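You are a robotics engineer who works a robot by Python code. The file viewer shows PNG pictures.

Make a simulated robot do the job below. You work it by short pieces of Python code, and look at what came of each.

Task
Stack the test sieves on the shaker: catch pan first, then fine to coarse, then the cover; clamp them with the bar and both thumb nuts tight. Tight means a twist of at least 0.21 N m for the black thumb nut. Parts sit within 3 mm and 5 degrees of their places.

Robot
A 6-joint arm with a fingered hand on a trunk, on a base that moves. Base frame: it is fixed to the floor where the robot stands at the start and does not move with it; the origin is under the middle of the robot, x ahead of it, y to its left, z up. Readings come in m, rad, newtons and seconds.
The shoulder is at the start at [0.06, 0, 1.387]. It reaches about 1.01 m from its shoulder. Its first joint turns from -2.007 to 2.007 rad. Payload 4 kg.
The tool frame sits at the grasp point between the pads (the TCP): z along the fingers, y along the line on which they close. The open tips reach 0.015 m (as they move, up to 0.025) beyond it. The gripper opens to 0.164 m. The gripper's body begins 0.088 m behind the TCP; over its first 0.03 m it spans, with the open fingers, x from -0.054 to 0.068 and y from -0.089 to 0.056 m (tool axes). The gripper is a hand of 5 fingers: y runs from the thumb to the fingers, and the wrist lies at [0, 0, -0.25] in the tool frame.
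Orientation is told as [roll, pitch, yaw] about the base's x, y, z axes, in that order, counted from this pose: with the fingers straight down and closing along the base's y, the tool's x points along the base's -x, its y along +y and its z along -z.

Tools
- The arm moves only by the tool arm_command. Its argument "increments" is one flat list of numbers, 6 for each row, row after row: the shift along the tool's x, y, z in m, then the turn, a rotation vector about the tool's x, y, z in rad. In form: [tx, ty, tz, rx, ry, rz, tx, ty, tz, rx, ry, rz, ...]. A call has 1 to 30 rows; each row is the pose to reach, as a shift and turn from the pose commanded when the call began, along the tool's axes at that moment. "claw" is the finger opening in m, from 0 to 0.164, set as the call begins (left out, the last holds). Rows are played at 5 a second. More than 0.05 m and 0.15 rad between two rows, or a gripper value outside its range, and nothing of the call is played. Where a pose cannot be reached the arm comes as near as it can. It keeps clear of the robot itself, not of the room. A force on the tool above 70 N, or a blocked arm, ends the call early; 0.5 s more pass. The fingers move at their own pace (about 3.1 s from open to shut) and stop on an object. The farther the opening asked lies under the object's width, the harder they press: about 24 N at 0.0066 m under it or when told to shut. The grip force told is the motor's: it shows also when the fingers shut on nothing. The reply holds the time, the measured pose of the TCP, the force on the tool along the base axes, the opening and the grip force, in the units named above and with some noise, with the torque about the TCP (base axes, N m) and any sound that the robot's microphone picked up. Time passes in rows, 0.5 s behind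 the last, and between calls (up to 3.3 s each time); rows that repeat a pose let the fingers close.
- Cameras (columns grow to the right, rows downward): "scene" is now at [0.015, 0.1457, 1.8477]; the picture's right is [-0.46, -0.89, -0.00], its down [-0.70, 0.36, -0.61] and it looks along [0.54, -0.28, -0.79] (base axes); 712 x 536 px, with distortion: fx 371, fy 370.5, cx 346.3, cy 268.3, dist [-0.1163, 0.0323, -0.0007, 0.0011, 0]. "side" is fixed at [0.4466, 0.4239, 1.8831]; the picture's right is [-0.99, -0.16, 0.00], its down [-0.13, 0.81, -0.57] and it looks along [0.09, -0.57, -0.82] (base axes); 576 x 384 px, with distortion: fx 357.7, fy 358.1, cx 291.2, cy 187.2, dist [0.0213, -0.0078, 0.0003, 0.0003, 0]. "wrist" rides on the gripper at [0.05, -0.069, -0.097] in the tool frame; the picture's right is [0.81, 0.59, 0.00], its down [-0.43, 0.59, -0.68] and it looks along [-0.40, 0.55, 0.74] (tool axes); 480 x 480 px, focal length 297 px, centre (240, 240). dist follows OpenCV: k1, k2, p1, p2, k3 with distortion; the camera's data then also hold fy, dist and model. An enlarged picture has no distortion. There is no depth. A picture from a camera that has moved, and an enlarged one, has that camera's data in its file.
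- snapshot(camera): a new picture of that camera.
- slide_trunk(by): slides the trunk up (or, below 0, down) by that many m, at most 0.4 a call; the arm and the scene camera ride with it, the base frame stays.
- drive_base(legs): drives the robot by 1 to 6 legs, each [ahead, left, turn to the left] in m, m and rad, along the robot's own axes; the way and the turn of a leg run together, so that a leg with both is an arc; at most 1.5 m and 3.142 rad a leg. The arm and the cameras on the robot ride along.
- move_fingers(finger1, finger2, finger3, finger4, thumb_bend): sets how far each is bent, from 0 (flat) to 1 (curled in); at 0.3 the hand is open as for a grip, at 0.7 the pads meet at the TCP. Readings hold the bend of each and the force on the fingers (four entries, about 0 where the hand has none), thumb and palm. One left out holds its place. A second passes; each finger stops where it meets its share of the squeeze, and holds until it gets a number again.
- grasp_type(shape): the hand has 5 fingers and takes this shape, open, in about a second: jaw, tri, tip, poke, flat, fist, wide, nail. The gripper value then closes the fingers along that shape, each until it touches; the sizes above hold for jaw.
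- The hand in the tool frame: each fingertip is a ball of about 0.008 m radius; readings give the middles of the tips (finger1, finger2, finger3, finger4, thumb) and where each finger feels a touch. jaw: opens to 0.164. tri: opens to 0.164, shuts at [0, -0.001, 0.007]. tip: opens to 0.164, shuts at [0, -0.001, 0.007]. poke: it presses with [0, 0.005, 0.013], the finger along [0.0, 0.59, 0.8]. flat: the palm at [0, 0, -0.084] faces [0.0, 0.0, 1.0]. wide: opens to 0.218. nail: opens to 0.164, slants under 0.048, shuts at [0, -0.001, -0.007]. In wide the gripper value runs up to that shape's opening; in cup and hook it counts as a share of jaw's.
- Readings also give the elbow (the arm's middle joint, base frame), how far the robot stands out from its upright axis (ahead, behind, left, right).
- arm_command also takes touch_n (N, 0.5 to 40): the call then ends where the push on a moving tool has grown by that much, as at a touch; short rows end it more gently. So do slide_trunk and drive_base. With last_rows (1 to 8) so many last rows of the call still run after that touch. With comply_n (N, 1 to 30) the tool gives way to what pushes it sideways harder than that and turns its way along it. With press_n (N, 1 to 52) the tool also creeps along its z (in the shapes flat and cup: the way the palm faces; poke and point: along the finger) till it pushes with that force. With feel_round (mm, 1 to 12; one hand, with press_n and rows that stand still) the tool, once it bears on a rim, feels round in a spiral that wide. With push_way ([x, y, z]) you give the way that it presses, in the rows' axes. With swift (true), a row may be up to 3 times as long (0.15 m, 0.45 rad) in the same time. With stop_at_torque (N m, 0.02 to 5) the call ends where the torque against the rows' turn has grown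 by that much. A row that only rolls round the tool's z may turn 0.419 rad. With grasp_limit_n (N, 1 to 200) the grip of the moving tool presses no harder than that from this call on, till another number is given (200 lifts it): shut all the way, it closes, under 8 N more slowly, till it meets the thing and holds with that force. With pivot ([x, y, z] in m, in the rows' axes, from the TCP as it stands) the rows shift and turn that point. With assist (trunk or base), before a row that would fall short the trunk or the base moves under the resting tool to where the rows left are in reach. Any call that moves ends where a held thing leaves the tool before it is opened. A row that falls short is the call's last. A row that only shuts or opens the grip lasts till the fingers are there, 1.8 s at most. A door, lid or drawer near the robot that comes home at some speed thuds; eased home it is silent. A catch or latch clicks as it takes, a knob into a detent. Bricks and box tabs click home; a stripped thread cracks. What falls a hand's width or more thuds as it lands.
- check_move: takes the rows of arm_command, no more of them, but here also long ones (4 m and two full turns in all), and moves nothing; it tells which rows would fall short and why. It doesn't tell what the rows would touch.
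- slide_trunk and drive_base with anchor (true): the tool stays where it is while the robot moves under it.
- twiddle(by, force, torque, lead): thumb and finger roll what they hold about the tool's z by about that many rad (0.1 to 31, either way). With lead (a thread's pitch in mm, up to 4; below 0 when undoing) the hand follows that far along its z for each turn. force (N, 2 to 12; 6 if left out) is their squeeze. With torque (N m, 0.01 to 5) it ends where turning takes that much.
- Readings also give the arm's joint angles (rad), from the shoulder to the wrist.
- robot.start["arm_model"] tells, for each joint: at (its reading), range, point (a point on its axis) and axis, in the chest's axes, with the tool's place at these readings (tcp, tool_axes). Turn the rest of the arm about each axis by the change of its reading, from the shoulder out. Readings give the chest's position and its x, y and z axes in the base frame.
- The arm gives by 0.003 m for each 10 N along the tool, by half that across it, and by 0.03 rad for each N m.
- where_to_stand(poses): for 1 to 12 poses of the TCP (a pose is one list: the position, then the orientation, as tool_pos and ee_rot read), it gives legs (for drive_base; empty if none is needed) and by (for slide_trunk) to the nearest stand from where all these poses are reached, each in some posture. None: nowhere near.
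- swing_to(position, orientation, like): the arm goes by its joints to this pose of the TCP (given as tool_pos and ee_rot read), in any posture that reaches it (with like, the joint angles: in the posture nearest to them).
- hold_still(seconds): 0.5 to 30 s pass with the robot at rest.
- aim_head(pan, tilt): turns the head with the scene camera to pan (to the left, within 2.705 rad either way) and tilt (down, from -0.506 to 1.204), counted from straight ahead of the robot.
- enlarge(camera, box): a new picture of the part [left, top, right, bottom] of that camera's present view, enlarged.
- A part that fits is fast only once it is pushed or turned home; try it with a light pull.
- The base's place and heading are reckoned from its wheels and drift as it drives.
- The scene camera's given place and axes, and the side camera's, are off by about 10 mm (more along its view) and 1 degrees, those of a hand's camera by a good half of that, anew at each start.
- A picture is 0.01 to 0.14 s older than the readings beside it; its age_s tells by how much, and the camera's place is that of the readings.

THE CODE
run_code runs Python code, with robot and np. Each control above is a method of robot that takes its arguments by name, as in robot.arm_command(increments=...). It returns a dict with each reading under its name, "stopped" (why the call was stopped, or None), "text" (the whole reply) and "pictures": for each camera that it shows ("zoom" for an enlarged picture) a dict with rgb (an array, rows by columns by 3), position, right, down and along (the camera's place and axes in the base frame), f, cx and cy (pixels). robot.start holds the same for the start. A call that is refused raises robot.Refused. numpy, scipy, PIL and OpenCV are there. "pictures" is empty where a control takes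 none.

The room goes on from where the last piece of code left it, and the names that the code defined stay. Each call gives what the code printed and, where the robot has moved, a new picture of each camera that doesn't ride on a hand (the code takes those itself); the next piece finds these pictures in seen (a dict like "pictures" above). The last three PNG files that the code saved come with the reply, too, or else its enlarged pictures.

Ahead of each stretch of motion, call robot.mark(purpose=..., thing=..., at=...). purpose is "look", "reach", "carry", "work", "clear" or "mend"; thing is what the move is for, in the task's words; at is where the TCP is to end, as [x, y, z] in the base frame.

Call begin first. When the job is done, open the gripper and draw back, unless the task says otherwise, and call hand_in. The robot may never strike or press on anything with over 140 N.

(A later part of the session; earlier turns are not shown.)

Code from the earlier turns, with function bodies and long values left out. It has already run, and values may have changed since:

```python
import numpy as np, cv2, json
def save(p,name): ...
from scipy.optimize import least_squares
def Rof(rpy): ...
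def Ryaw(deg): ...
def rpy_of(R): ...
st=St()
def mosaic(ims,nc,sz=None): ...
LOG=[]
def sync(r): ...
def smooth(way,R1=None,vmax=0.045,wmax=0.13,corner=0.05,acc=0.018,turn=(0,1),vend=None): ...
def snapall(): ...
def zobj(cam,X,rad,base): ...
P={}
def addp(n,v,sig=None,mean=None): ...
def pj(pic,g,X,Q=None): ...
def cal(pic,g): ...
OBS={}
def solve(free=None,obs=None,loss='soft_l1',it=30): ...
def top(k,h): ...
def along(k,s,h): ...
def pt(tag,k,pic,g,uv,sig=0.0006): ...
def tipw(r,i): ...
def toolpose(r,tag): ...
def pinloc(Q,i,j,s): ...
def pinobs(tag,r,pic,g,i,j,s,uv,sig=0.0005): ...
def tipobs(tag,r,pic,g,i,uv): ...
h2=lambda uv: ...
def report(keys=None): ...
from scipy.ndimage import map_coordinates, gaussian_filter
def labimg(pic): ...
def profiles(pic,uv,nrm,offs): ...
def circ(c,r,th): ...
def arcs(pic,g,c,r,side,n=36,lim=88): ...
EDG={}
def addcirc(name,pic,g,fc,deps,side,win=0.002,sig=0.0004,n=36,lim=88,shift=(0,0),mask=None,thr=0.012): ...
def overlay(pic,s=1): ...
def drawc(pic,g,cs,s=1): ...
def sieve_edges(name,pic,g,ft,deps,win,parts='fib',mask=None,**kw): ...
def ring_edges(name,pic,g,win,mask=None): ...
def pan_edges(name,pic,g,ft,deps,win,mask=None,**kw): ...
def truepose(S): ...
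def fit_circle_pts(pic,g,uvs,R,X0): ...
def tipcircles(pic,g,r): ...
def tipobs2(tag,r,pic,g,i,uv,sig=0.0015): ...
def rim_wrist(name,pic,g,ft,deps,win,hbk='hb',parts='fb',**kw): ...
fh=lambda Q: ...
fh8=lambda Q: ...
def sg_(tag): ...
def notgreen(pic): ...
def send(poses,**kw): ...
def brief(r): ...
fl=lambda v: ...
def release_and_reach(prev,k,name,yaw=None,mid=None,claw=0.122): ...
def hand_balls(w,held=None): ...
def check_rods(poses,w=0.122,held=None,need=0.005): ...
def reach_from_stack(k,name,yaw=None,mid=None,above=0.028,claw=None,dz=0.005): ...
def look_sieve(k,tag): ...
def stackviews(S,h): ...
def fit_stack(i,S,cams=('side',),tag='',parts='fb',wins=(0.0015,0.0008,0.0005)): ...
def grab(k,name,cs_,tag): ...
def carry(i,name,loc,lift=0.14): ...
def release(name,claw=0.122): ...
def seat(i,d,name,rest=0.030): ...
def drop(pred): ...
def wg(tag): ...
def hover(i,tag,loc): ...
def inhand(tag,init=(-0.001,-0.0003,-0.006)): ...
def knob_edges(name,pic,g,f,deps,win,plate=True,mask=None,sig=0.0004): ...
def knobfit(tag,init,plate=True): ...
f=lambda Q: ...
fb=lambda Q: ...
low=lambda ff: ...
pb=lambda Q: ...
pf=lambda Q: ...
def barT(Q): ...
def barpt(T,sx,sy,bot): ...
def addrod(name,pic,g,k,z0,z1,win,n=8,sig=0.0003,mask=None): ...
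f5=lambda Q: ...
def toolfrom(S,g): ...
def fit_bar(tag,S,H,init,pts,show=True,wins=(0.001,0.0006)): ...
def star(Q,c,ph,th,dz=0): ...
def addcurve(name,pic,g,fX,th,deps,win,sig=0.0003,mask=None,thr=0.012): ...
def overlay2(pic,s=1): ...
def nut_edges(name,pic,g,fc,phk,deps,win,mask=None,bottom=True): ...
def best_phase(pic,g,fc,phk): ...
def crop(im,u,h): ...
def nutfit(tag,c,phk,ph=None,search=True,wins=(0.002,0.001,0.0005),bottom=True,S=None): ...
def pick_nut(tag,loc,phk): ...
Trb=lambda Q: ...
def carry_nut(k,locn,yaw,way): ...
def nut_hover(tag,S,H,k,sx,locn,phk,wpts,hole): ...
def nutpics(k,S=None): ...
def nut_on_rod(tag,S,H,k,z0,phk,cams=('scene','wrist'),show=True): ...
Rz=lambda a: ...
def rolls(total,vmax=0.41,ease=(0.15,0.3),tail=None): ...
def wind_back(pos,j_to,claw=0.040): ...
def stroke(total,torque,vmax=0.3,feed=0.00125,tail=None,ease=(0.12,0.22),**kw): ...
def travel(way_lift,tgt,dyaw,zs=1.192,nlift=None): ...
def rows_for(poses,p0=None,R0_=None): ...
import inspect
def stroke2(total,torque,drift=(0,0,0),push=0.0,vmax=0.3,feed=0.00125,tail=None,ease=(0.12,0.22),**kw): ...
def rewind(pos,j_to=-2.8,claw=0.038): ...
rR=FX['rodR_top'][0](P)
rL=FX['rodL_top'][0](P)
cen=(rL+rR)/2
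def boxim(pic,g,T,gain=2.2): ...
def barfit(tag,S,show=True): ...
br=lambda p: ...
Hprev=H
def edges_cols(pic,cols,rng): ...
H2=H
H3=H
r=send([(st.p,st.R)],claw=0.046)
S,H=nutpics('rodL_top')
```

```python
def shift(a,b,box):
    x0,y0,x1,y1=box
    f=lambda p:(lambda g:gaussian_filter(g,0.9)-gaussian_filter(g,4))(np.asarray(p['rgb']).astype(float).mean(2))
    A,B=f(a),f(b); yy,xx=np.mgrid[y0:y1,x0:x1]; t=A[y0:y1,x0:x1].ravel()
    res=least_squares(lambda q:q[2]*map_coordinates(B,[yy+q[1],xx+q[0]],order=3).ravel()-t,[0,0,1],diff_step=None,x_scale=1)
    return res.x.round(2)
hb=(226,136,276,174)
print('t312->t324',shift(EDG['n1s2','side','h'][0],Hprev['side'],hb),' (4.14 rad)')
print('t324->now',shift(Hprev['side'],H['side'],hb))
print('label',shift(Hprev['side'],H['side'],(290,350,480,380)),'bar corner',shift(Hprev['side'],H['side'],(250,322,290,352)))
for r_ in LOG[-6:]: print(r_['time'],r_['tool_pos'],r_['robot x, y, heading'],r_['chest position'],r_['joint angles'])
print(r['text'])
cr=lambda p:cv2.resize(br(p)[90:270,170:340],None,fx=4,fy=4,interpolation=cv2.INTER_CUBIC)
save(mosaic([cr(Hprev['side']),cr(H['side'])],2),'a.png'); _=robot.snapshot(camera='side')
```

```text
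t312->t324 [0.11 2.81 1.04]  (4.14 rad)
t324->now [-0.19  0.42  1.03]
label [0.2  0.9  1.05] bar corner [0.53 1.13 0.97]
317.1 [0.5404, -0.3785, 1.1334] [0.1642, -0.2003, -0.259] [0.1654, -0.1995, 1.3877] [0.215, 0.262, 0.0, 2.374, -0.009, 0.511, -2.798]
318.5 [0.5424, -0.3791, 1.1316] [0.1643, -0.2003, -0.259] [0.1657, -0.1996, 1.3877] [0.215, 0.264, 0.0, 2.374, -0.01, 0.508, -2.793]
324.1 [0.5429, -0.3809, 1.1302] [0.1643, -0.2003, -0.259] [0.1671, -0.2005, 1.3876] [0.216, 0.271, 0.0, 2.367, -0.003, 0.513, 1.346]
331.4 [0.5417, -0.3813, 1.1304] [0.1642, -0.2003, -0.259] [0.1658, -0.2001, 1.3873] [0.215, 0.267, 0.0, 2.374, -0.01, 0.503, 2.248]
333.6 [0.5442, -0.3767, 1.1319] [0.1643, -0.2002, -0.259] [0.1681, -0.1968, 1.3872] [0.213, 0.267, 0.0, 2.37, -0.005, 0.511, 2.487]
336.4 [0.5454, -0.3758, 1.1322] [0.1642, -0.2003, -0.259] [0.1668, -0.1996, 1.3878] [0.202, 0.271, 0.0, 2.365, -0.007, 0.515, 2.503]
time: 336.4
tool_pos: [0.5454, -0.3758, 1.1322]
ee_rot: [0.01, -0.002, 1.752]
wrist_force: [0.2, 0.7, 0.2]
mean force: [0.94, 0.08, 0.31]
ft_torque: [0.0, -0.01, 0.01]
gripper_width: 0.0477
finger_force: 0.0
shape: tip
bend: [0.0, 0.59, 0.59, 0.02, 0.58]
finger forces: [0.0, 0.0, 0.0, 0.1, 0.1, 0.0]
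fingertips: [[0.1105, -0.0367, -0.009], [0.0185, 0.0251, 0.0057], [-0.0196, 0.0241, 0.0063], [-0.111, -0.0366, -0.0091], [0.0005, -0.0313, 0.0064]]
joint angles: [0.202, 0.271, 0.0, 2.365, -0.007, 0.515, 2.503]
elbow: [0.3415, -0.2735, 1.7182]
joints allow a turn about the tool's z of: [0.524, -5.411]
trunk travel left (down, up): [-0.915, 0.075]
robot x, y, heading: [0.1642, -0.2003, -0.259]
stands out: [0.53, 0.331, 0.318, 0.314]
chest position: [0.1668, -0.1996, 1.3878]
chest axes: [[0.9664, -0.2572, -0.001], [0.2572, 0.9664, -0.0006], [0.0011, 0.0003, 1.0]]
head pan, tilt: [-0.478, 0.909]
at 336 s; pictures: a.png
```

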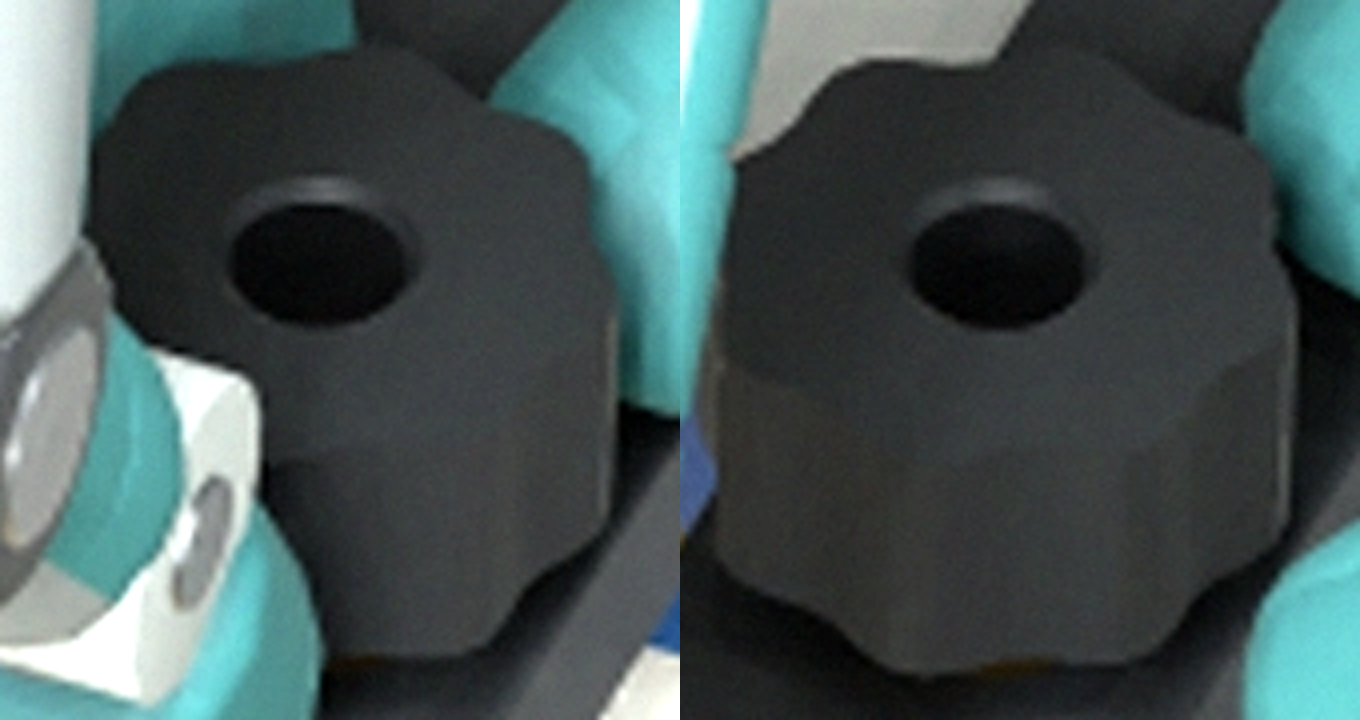

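```python
pt_,Rt=truepose(S); rp=(np.array(rpy_of(Rt))+np.array(st.last['ee_rot']))/2
st.p=(pt_+np.array(st.last['tool_pos']))/2+[0,0,0.0004]; st.R=Rof(*rp) if len(inspect.signature(Rof).parameters)==3 else Rof(rp)
print(st.p,np.degrees(rpy_of(st.R)))
posL=np.array([rL[0]-0.0002,rL[1]-0.0002,1.1320])
robot.mark(purpose='mend',thing='left thumb nut',at=[float(x) for x in posL])
Rv=Ryaw(np.degrees(rp[2])); a=rolls(-1.0,vmax=0.14,ease=(0.07,)); p0=st.p.copy(); n=len(a)
r=send([(p0+(posL-p0)*(1-np.cos(np.pi*min(1,(i+1)/(n-2))))/2,Rv@Rz(x)) for i,x in enumerate(a)],claw=0.038)
S,H=nutpics('rodL_top'); print(truepose(S)[0],r['joint angles'])
```

```text
[ 0.54609627 -0.37573846  1.13191734] [  0.54726042  -0.17420373 100.40217636]
t 339.0 stop None pos [ 0.5373 -0.3838  1.1318] rot [0.11, 0.11, 157.74] F [0.3, 1.3, 0.2] T [0.0, -0.03, 0.01] w 0.0386 ff 0.2 [0.0, 0.1, 0.0, 0.0, 0.6, 0.0]
[ 0.53854316 -0.38262922  1.13050887] [0.236, 0.258, 0.0, 2.384, 0.002, 0.496, 1.463]
at 339 s; pictures: scene, side, a.png
```

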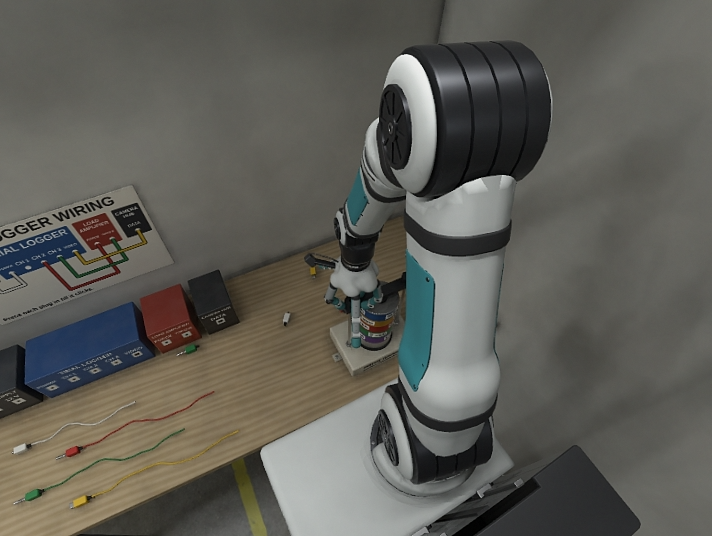

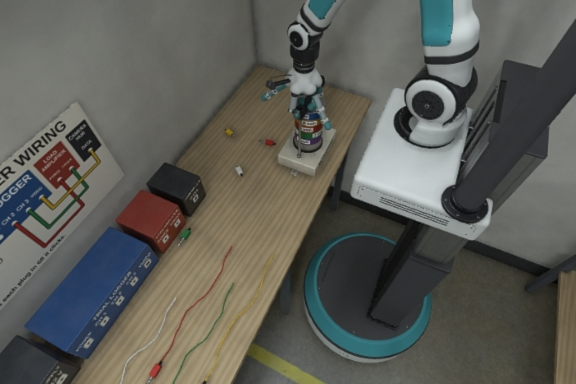

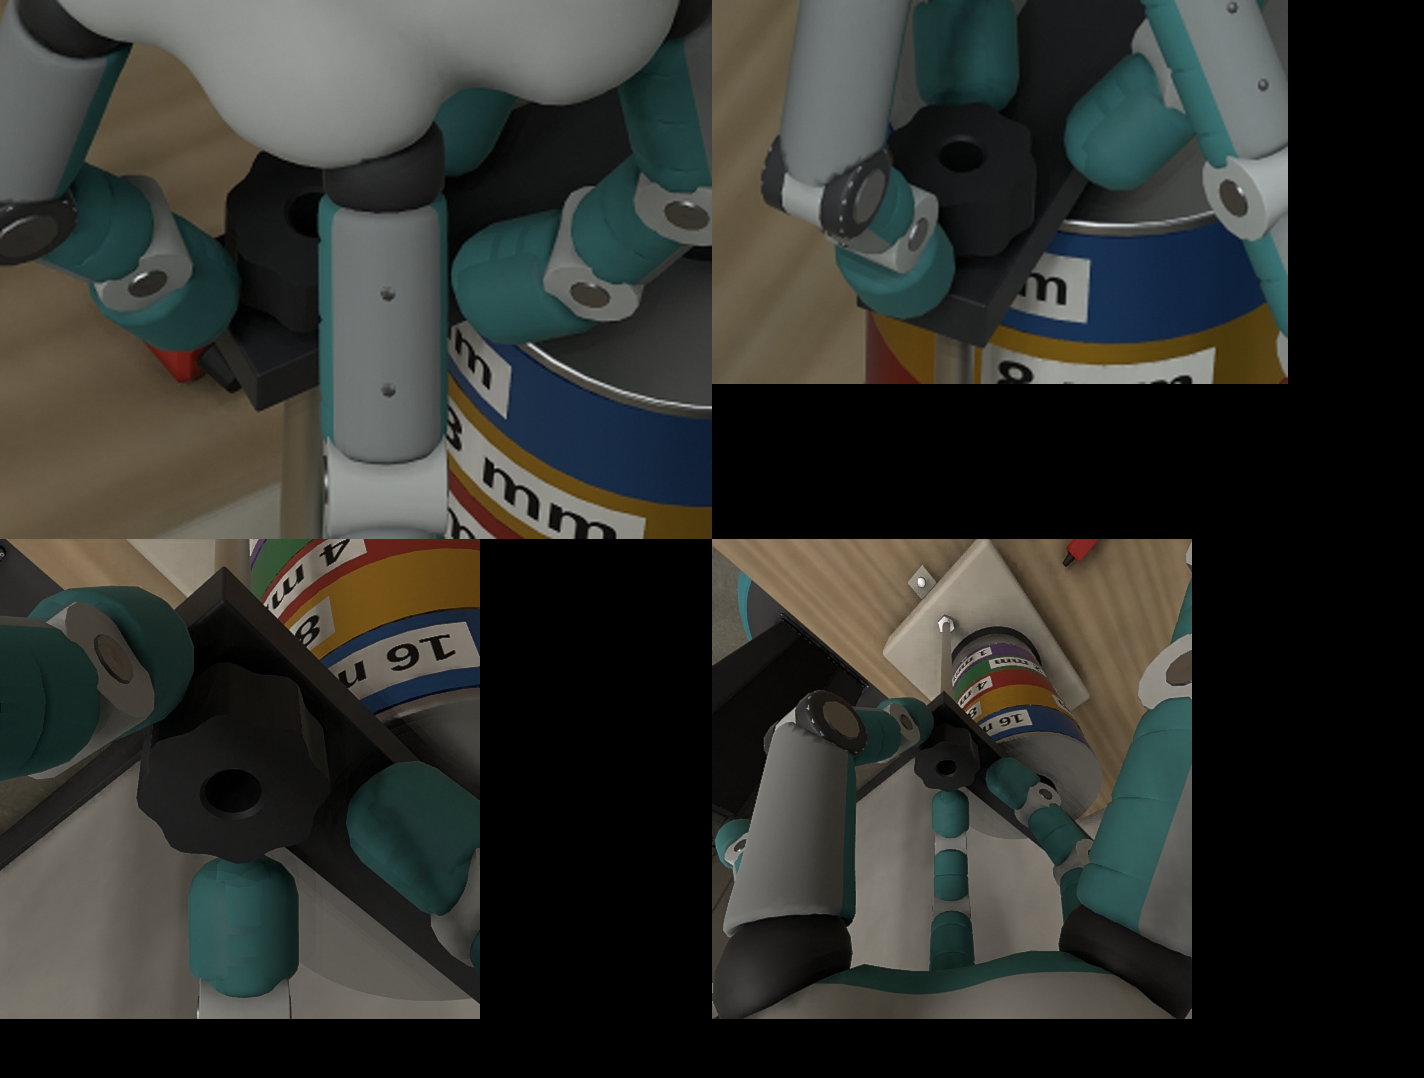

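```python
st.p=np.array([0.5379,-0.3832,1.1317])
robot.mark(purpose='mend',thing='left thumb nut',at=[float(x) for x in posL])
p0=st.p.copy()
r=send([(p0+(posL-p0)*f_,st.R) for f_ in (0.4,0.85,1.0)])
S=snapall(); zz=zobj('wrist',rL+[0,0,0.008],0.035,S); print(truepose(S)[0])
save(mosaic([zz,S['wrist']],2),'a.png')
```

```text
t 339.7 stop None pos [ 0.5407 -0.3803  1.1319] rot [0.11, 0.11, 157.62] F [-1.0, -0.6, 1.0] T [0.0, 0.0, 0.01] w 0.0386 ff 0.2 [0.1, 0.0, 0.0, 0.0, 0.0, 0.1]
[ 0.54205555 -0.37974179  1.1321006 ]
at 340 s; pictures: scene, side, a.png
```

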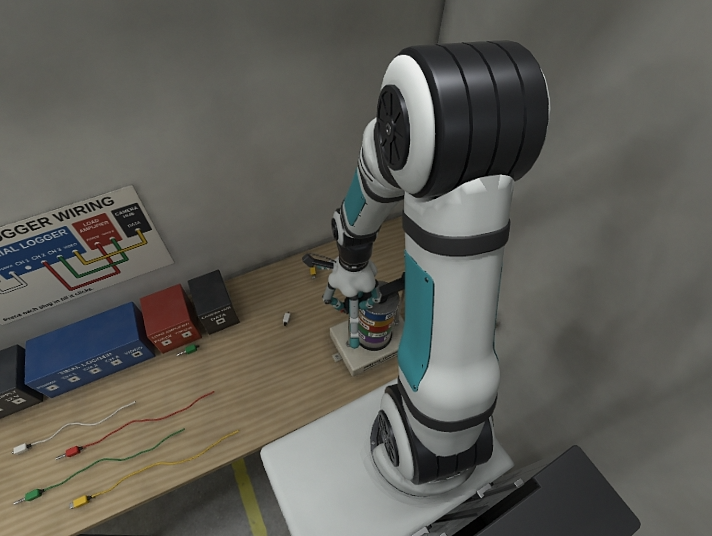

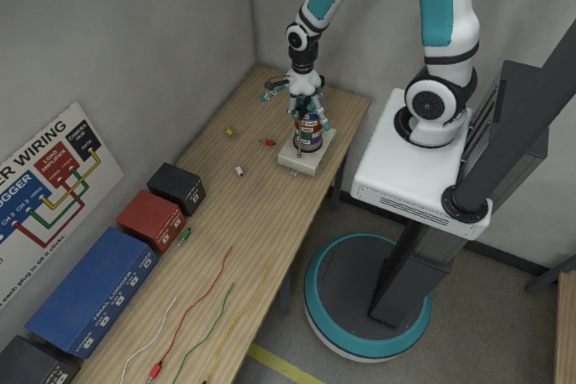

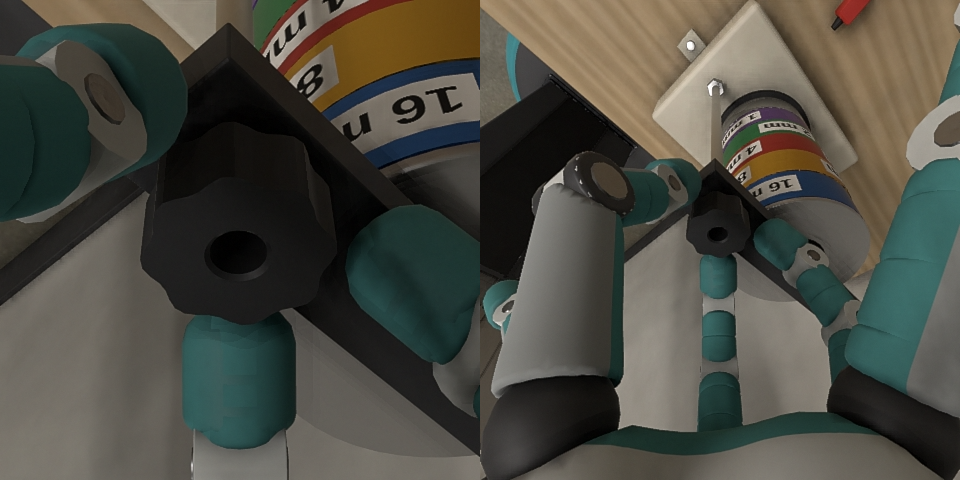

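```python
robot.mark(purpose='work',thing='left thumb nut',at=[float(x) for x in st.p])
r=send([(st.p,st.R)],claw=0.005,grasp_limit_n=30); print(r['fingertips'],r.get('touch'))
S,Ha=nutpics('rodL_top')
r=stroke2(0.45,0.31,vmax=0.04,ease=(0.03,))
print(r['text'][:520])
S,H=nutpics('rodL_top')
save(mosaic([br(Ha['wrist']),br(H['wrist']),br(Ha['side']),br(H['side'])],2),'a.png')
```

```text
t 341.0 stop None pos [ 0.5419 -0.3797  1.1308] rot [0.0, 0.11, 157.56] F [0.4, -0.1, -0.2] T [0.0, 0.02, -0.06] w 0.024 ff 19.1 [0.1, 10.9, 10.6, 0.1, 16.5, 0.0]
   | mean force: [0.21, -0.55, 1.03]
[[0.1032, -0.0326, -0.0031], [0.0109, 0.015, 0.0072], [-0.0119, 0.0144, 0.0052], [-0.0997, -0.0337, -0.0005], [0.0, -0.019, 0.0056]] [None, [0.008, 0.0116, 0.0072], [-0.0087, 0.0114, 0.0053], None, [-0.0014, -0.014, 0.0062]]
t 345.9 stop stopped in row 12: the torque grew by the amount asked; the commanded pose is now the measured one pos [ 0.5418 -0.3789  1.1305] rot [0.11, 0.11, 133.04] F [0.7, -0.4, 0.2] T [0.02, 0.0, 0.32] w 0.0257 ff 24.7 [0.0, 15.2, 14.5, 0.0, 21.1, 0.1]
turned 0.436 of 0.45 j7 1.92 [None, [0.0079, 0.0116, 0.0055], [-0.0069, 0.0121, 0.0056], None, [0.0003, -0.0146, 0.0053]] None
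time: 345.9
tool_pos: [0.5418, -0.3789, 1.1305]
ee_rot: [0.002, 0.002, 2.322]
wrist_force: [0.7, -0.4, 0.2]
ft_torque: [0.02, 0.0, 0.32]
gripper_width: 0.0257
finger_force: 24.7
shape: tip
bend: [0.28, 0.65, 0.65, 0.27, 0.64]
finger forces: [0.0, 15.2, 14.5, 0.0, 21.1, 0.1]
fingertips: [[0.0884, -0.0293, 0.0045], [0.0119, 0.0145, 0.0063], [-0.0104, 0.0155, 0.0063], [-0.0886, -0.0292, 0.0043], [-0.0004, -0.0179, 0.0052]]
touch: [-, [0.0079, 0.0116, 0.0055], [-0.0069, 0.0121, 0.0056], -, [0.0003, -0.0146, 0.0053]]
jo
at 346 s; pictures: scene, side, a.png
```

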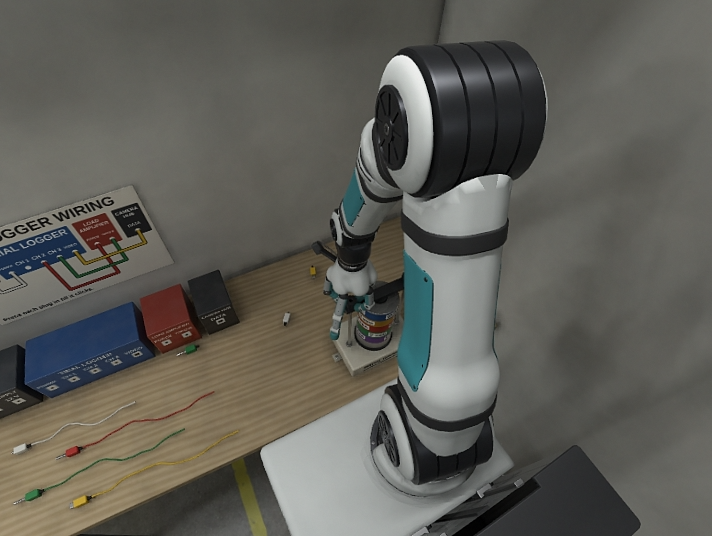

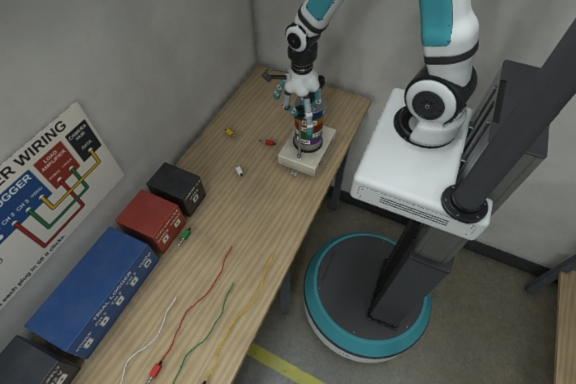

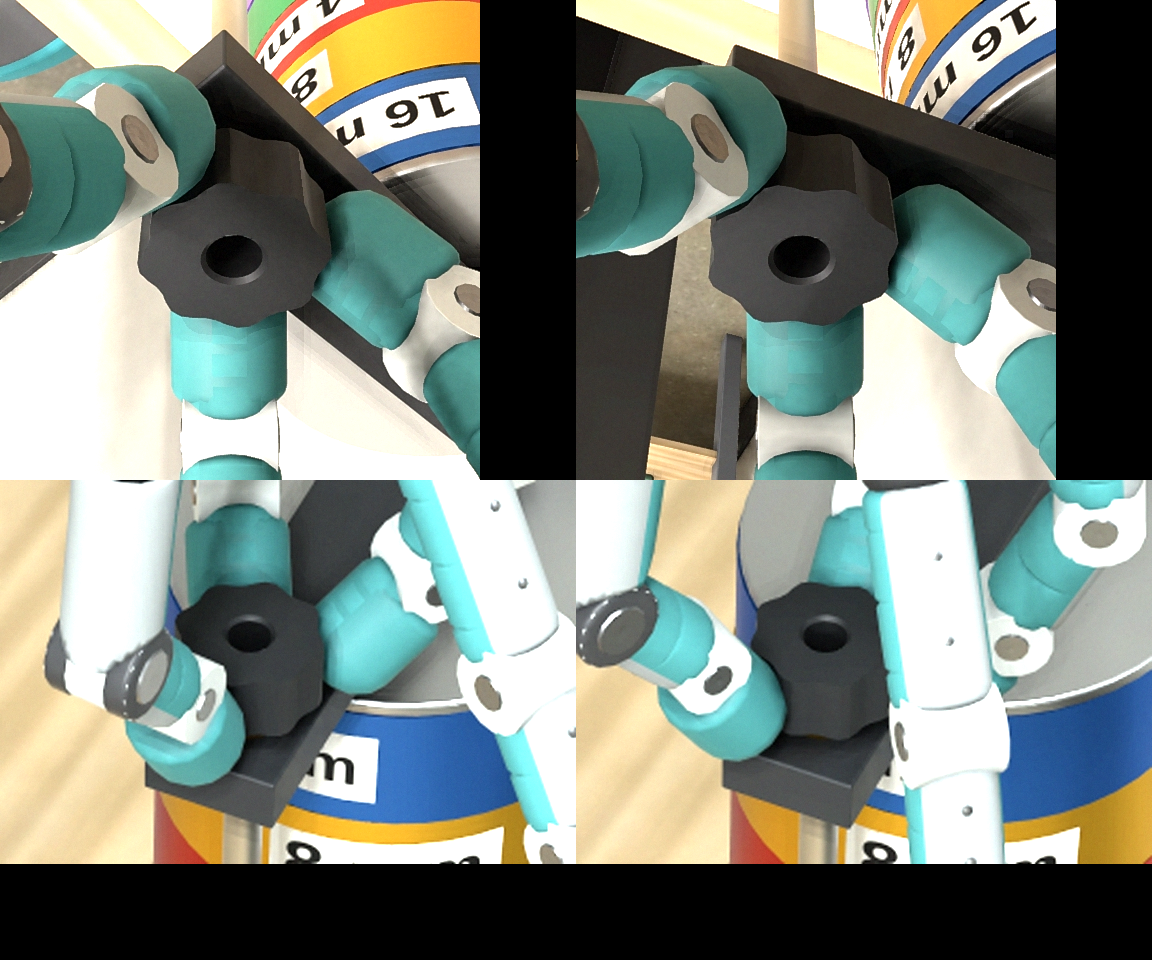

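```python
pt_,Rt=truepose(S); rp=(np.array(rpy_of(Rt))+np.array(st.last['ee_rot']))/2; print(pt_,np.degrees(rp))
st.p=np.array([rL[0]+0.0001,rL[1],1.1311]); st.R=Ryaw(np.degrees(rp[2]))
posR=np.array([rR[0],rR[1]+0.0001,1.1322])
p0=st.p.copy()
poses=smooth([np.r_[p0[:2],1.182],np.r_[posR[:2],1.182],posR],Ryaw(170))
print(len(poses)); print(np.c_[np.array([p for p,_ in poses]).round(4),[np.degrees(rpy_of(R_)[2]).round(1) for _,R_ in poses]])
```

```text
[ 0.54193241 -0.3778739   1.13073334] [1.60784849e-01 1.23793534e-01 1.33023821e+02]
7
[[  0.5413  -0.3806   1.1473 135.8   ]
 [  0.5367  -0.3967   1.1741 141.2   ]
 [  0.5259  -0.4345   1.182  148.1   ]
 [  0.5148  -0.4737   1.182  154.9   ]
 [  0.504   -0.5117   1.1747 161.8   ]
 [  0.4992  -0.5284   1.1484 167.3   ]
 [  0.4989  -0.5296   1.1322 170.    ]]
at 346 s; pictures: none, as the robot has not moved
```

```python
robot.mark(purpose='reach',thing='right thumb nut',at=[float(x) for x in posR])
poses=smooth([np.r_[p0[:2],1.182],np.r_[posR[:2],1.182],posR],Ryaw(170),corner=0.025,acc=0.010,vend=0.7,turn=(0.12,0.85))
print(np.array([p for p,_ in poses]).round(4))
r=send([(st.p.copy(),st.R)]+poses,claw=0.046)
S,H=nutpics('rodR_top'); print(truepose(S)[0],r['joint angles'])
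```

```text
[[ 0.5416 -0.3794  1.1382]
 [ 0.5416 -0.3794  1.1523]
 [ 0.5405 -0.3832  1.1728]
 [ 0.5336 -0.4075  1.182 ]
 [ 0.5249 -0.438   1.182 ]
 [ 0.5162 -0.4686  1.182 ]
 [ 0.5081 -0.4971  1.182 ]
 [ 0.5015 -0.5203  1.1784]
 [ 0.499  -0.5294  1.1618]
 [ 0.4989 -0.5296  1.147 ]
 [ 0.4989 -0.5296  1.1371]
 [ 0.4989 -0.5296  1.1322]]
t 350.7 stop None pos [ 0.4961 -0.5282  1.1323] rot [0.23, 0.17, 169.37] F [0.1, 0.6, 1.2] T [0.01, 0.01, 0.03] w 0.0469 ff 0.1 [0.0, 0.0, 0.1, 0.0, 0.0, 0.1]
[ 0.4978013  -0.52701098  1.1311726 ] [0.595, 0.368, 0.0, 2.204, -0.002, 0.564, 0.902]
at 351 s; pictures: scene, side, a.png
```

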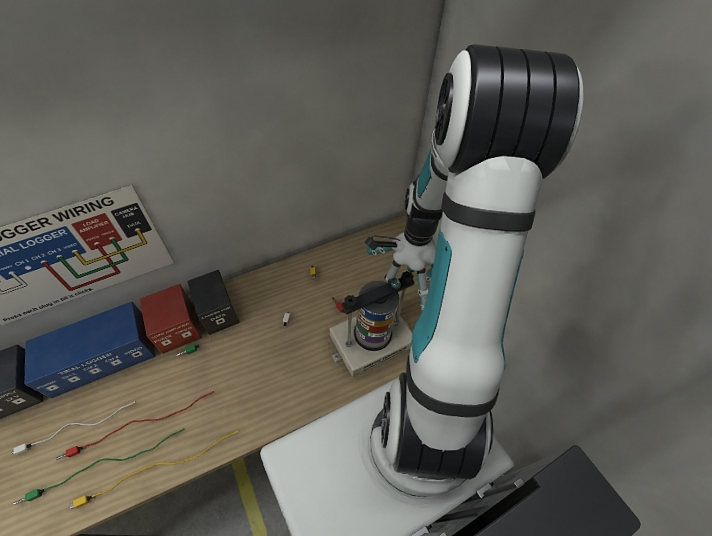

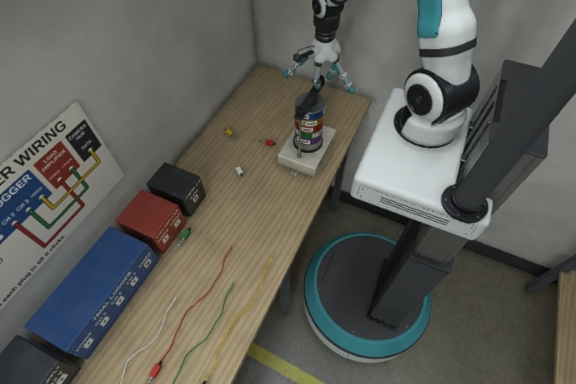

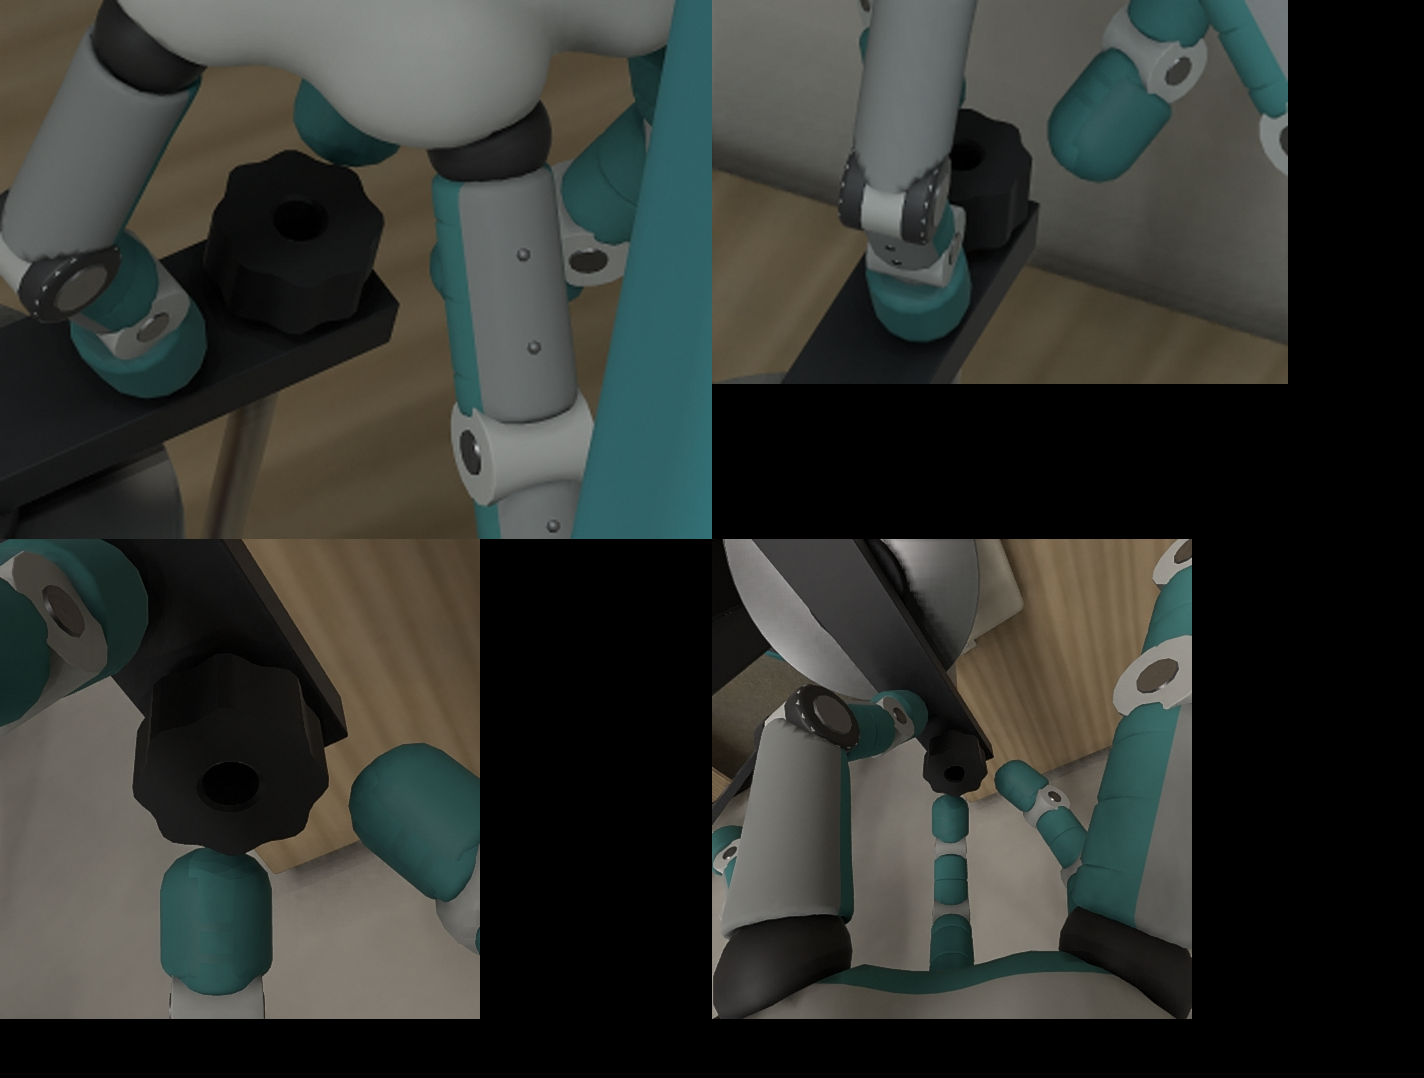

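```python
tg=st.p+[0.0015,-0.0014,0]
robot.mark(purpose='work',thing='right thumb nut',at=[float(x) for x in tg])
r=send([(tg,st.R)]*5,claw=0.005,grasp_limit_n=30); print(r['fingertips'],r.get('touch'))
S,Ha=nutpics('rodR_top')
r=stroke2(0.6,0.31,vmax=0.04,ease=(0.03,))
print(r['text'][:520])
S,H=nutpics('rodR_top')
save(mosaic([br(Ha['wrist']),br(H['wrist']),br(Ha['side']),br(H['side'])],2),'a.png')
```

```text
t 352.2 stop None pos [ 0.4985 -0.5282  1.1314] rot [0.23, 0.23, 169.19] F [1.2, 2.3, -0.5] T [0.09, 0.0, -0.08] w 0.0236 ff 23.8 [0.0, 13.2, 13.3, 0.0, 23.9, 0.0]
   | mean force: [0.69, 1.29, 0.86]
[[0.1015, -0.0337, -0.0014], [0.0109, 0.0162, 0.0055], [-0.012, 0.0153, 0.0063], [-0.1002, -0.0336, -0.0006], [-0.0006, -0.0187, 0.0064]] [None, [0.0076, 0.0119, 0.0061], [-0.0077, 0.0128, 0.0062], None, [-0.0011, -0.0145, 0.0063]]
t 355.4 stop stopped in row 9: the torque grew by the amount asked; the commanded pose is now the measured one pos [ 0.4986 -0.529   1.1301] rot [-0.17, 0.11, 153.09] F [1.2, 1.5, -0.5] T [0.06, 0.01, 0.3] w 0.0253 ff 24.0 [0.1, 15.2, 13.0, 0.0, 23.6, 0.1]
turned 0.276 of 0.6 j7 1.18 [None, [0.0101, 0.0108, 0.0058], [-0.0065, 0.013, 0.0051], None, [0.0005, -0.0138, 0.006]] None
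time: 355.4
tool_pos: [0.4986, -0.529, 1.1301]
ee_rot: [-0.003, 0.002, 2.672]
wrist_force: [1.2, 1.5, -0.5]
ft_torque: [0.06, 0.01, 0.3]
gripper_width: 0.0253
finger_force: 24.0
shape: tip
bend: [0.27, 0.65, 0.65, 0.27, 0.64]
finger forces: [0.1, 15.2, 13.0, 0.0, 23.6, 0.1]
fingertips: [[0.0893, -0.0284, 0.005], [0.0132, 0.0146, 0.0056], [-0.0088, 0.0171, 0.0046], [-0.0898, -0.0286, 0.005], [-0.0001, -0.0177, 0.0057]]
touch: [-, [0.0101, 0.0108, 0.0058], [-0.0065, 0.013, 0.0051], -, [0.0005, -0.0138, 0.006]]
joint
at 355 s; pictures: scene, side, a.png
```

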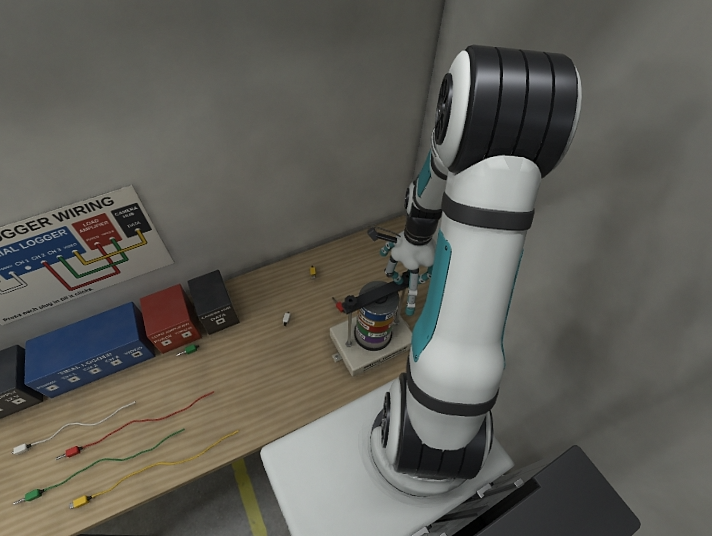

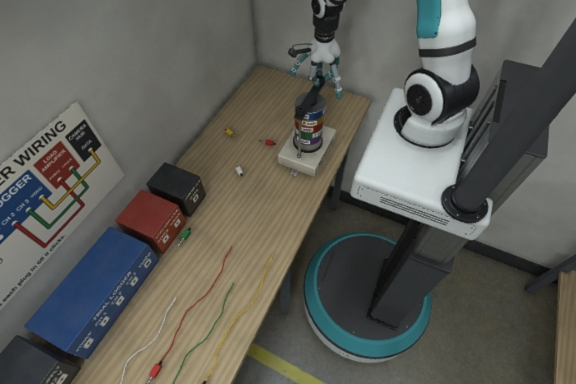

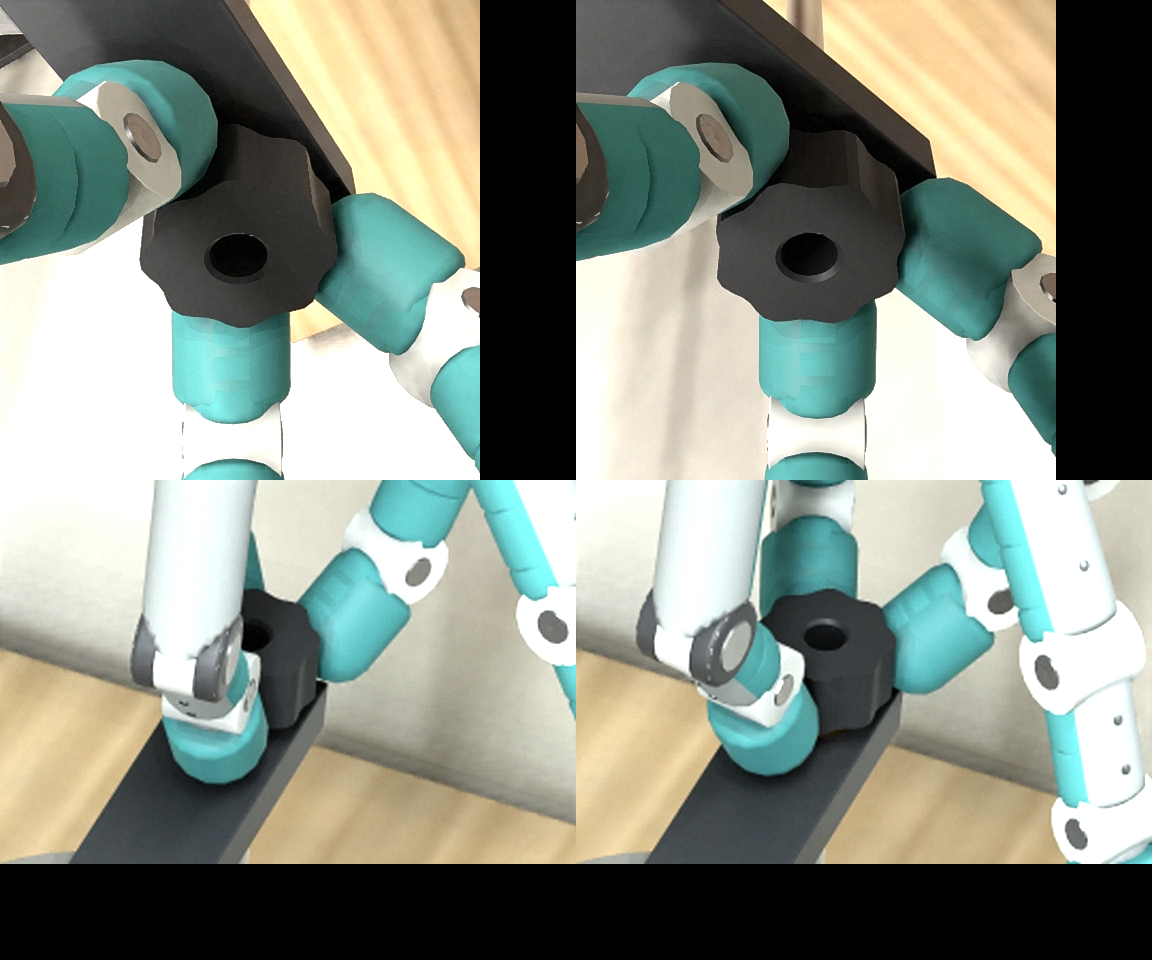

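```python
print([k for k in EDG if 'rod' in str(k)]); print([k for k in OBS if 'rod' in str(k) and 'side' in str(k)])
ZL={cam:zobj(cam,rL+[0,0,0.008],0.035,S) for cam in ['scene','side']}
print('rnh',P['rnh'],{k:np.round(v,4) for k,v in P.items() if k in ('shk','dr','rh','zt','Hb','hb')})
save(mosaic([br(ZL['scene']),br(H['scene']),br(ZL['side']),br(H['side'])],2),'a.png')
```

```text
[('B1', 'hole', 'scene', 'rodL_top'), ('B1', 'hole', 'scene', 'rodR_top'), ('B1', 'hole', 'side', 'rodL_top'), ('B1', 'hole', 'side', 'rodR_top')]
[('B1', 'side', 'rodL_top', ('h', 1)), ('B1', 'side', 'rodL_top', (1, -1, 0)), ('B1', 'side', 'rodL_top', (1, -1, 1)), ('B1', 'side', 'rodL_top', (1, 1, 0)), ('B1', 'side', 'rodL_top', (1, 1, 1)), ('B1', 'side', 'rodR_top', ('h', -1)), ('B1', 'side', 'rodR_top', (-1, -1, 0)), ('B1', 'hole', 'side', 'rodL_top'), ('B1', 'hole', 'side', 'rodR_top'), ('rb', 'side', 'rodL_top', (1, -1, 0)), ('rb', 'side', 'rodL_top', (1, -1, 1)), ('rb', 'side', 'rodL_top', (1, 1, 0)), ('rb', 'side', 'rodL_top', (1, 1, 1)), ('rb', 'side', 'rodR_top', (-1, -1, 0)), ('rb', 'side', 'rodR_top', (-1, 1, 0)), ('rb', 'side', 'rodR_top', (-1, 1, 1))]
rnh [0.0048] {'zt': array([0.8481]), 'shk': array([ 0.5202, -0.4546,  1.2944]), 'dr': array([0.0781]), 'Hb': array([0.0115]), 'hb': array([0.03]), 'rh': array([0.0052])}
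at 355 s; pictures: a.png
```

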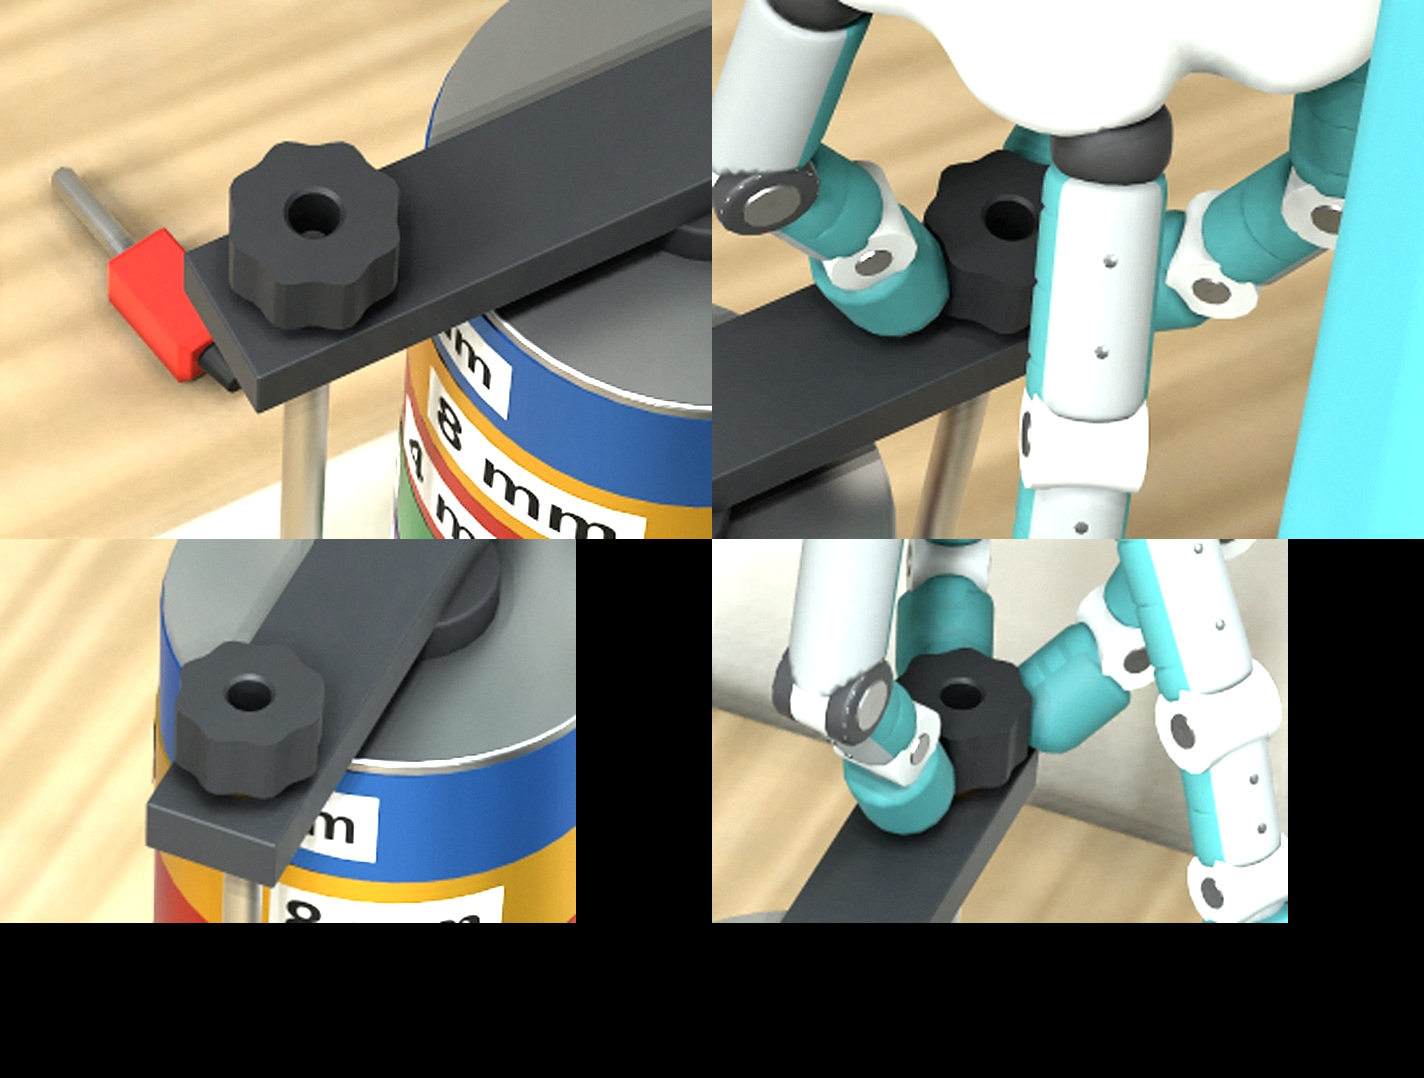

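```python
hbR=(228,138,268,174)
seq=[('s4',EDG['n2s4','side','h'][0],None),('s5',EDG['n2s5','side','h'][0],4.203),('s6',EDG['n2s6','side','h'][0],1.473),('s7',EDG['n2s7','side','h'][0],2.976),('now',H['side'],0.2)]
def shift2(a,b,box,g0):
    x0,y0,x1,y1=box
    f=lambda p:(lambda g:gaussian_filter(g,0.9)-gaussian_filter(g,3))(np.asarray(p['rgb']).astype(float).mean(2))
    A,B=f(a),f(b); yy,xx=np.mgrid[y0:y1,x0:x1]; t=A[y0:y1,x0:x1].ravel()
    return least_squares(lambda q:q[2]*map_coordinates(B,[yy+q[1],xx+q[0]],order=3).ravel()-t,[0,g0,1],loss='soft_l1').x.round(2)
for t,pic,dth in seq[:-1]+[(t,EDG[t,'side','h'][0],None) for t in ('n2s1','n2s2','n2s3')]:
    g0={'s4':-7,'s5':-4,'s6':-3,'s7':0,'n2s1':-20,'n2s2':-16,'n2s3':-11}[t]
    print(t,dth,shift2(H['side'],pic,(226,140,262,174),g0))
print('px/mm R',np.diff(pj(H['side'],'c_side',np.array([rR+[0,0,0.011],rR+[0,0,0.010]])),axis=0),'L',np.diff(pj(ZL['side'],'c_side',np.array([rL+[0,0,0.011],rL+[0,0,0.010]])),axis=0))
for t,pic,g0 in [('t312',EDG['n1s2','side','h'][0],-3),('t324',EDG['n1s3','side','h'][0],0)]:
    print(t,shift2(ZL['side'],pic,(226,138,274,174),g0))
# triangulate both holes
out={}
for nm,Z_,rt in [('L',ZL,rL),('R',H,rR)]:
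    n='nutfin'+nm; addp(n,np.r_[rt[:2],1.1318],[0.002,0.002,0.01]); f=(lambda n:(lambda Q:Q[n]))(n); gs=sg_('fin')
    for win in (0.0007,0.0004):
        for cam,g in [('scene',gs),('side','c_side')]:
            addcirc(('fin',nm,cam),Z_[cam],g,(lambda f:(lambda Q:(f(Q),Q['rnh'][0])))(f),[n],'near',win,n=16,lim=50,sig=0.0002,thr=0.006)
        s=solve(free=[n],loss='cauchy')
    print(nm,(P[n]-rt).round(5),s[n].round(5))
```

```text
s4 None [ 0.47 -6.45  0.92]
s5 4.203 [ 0.24 -3.24  0.9 ]
s6 1.473 [ 0.1  -2.02  0.92]
s7 2.976 [-0.14  0.03  0.93]
n2s1 None [  1.67 -19.49   0.92]
n2s2 None [  1.29 -15.03   0.94]
n2s3 None [  0.9  -10.7    0.88]
px/mm R [[-0.33347816  3.89577067]] L [[-0.12657289  3.8240696 ]]
t312 [ 0.34 -3.73  1.27]
t324 [ 0.19 -0.72  1.41]
L [-0.00018  0.00045  0.01022] [9.0e-05 1.9e-04 2.2e-04]
R [-0.00016  0.00023  0.01056] [9.e-05 2.e-04 2.e-04]
at 355 s; pictures: none, as the robot has not moved
```

```python
pt_,Rt=truepose(S); rp=(np.array(rpy_of(Rt))+np.array(st.last['ee_rot']))/2
st.p=(pt_+np.array(st.last['tool_pos']))/2; st.R=Ryaw(np.degrees(rp[2])); p0=st.p.copy()
end=np.array([0.50,-0.585,1.29])
poses=smooth([np.r_[p0[:2],1.21],end],None,corner=0.04,acc=0.012)
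rows=rows_for([(p0,st.R)]+poses)
c=robot.check_move(increments=rows); print(c['text'][:200]); print(np.array([p for p,_ in poses]).round(3))
if 'every row is in reach' in c['text']:
    robot.mark(purpose='clear',thing='right thumb nut',at=[float(x) for x in end])
    r=send([(p0,st.R)]+poses,claw=0.07)
    S=snapall(); cs=np.r_[cen[:2],1.0]
    Bf={cam:zobj(cam,cs,0.19,S) for cam in ['scene','side']}; Tp={cam:zobj(cam,np.r_[cen[:2],1.11],0.11,S) for cam in ['scene','side']}
    b2=lambda p:np.clip(np.asarray(p['rgb']).astype(float)*1.6,0,255).astype(np.uint8)
    save(mosaic([b2(Bf['scene']),b2(Tp['scene']),b2(Bf['side']),b2(Tp['side'])],2),'a.png')
```

```text
every row is in reach
fingertips at the last pose, as now bent (base frame): [[0.59, -0.601, 1.286], [0.504, -0.604, 1.284], [0.482, -0.596, 1.285], [0.431, -0.518, 1.285], [0.506, -0.569, 1.284]]
[[ 0.499 -0.529  1.142]
 [ 0.499 -0.529  1.164]
 [ 0.499 -0.531  1.197]
 [ 0.499 -0.547  1.235]
 [ 0.5   -0.566  1.263]
 [ 0.5   -0.579  1.281]
 [ 0.5   -0.585  1.29 ]]
t 358.7 stop None pos [ 0.4981 -0.5845  1.2898] rot [-0.17, 0.17, 152.52] F [-0.8, -0.2, 0.6] T [0.0, -0.03, 0.0] w 0.0708 ff 0.0 [0.0, 0.1, 0.0, 0.0, 0.0, 0.0]
at 359 s; pictures: scene, side, a.png
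```

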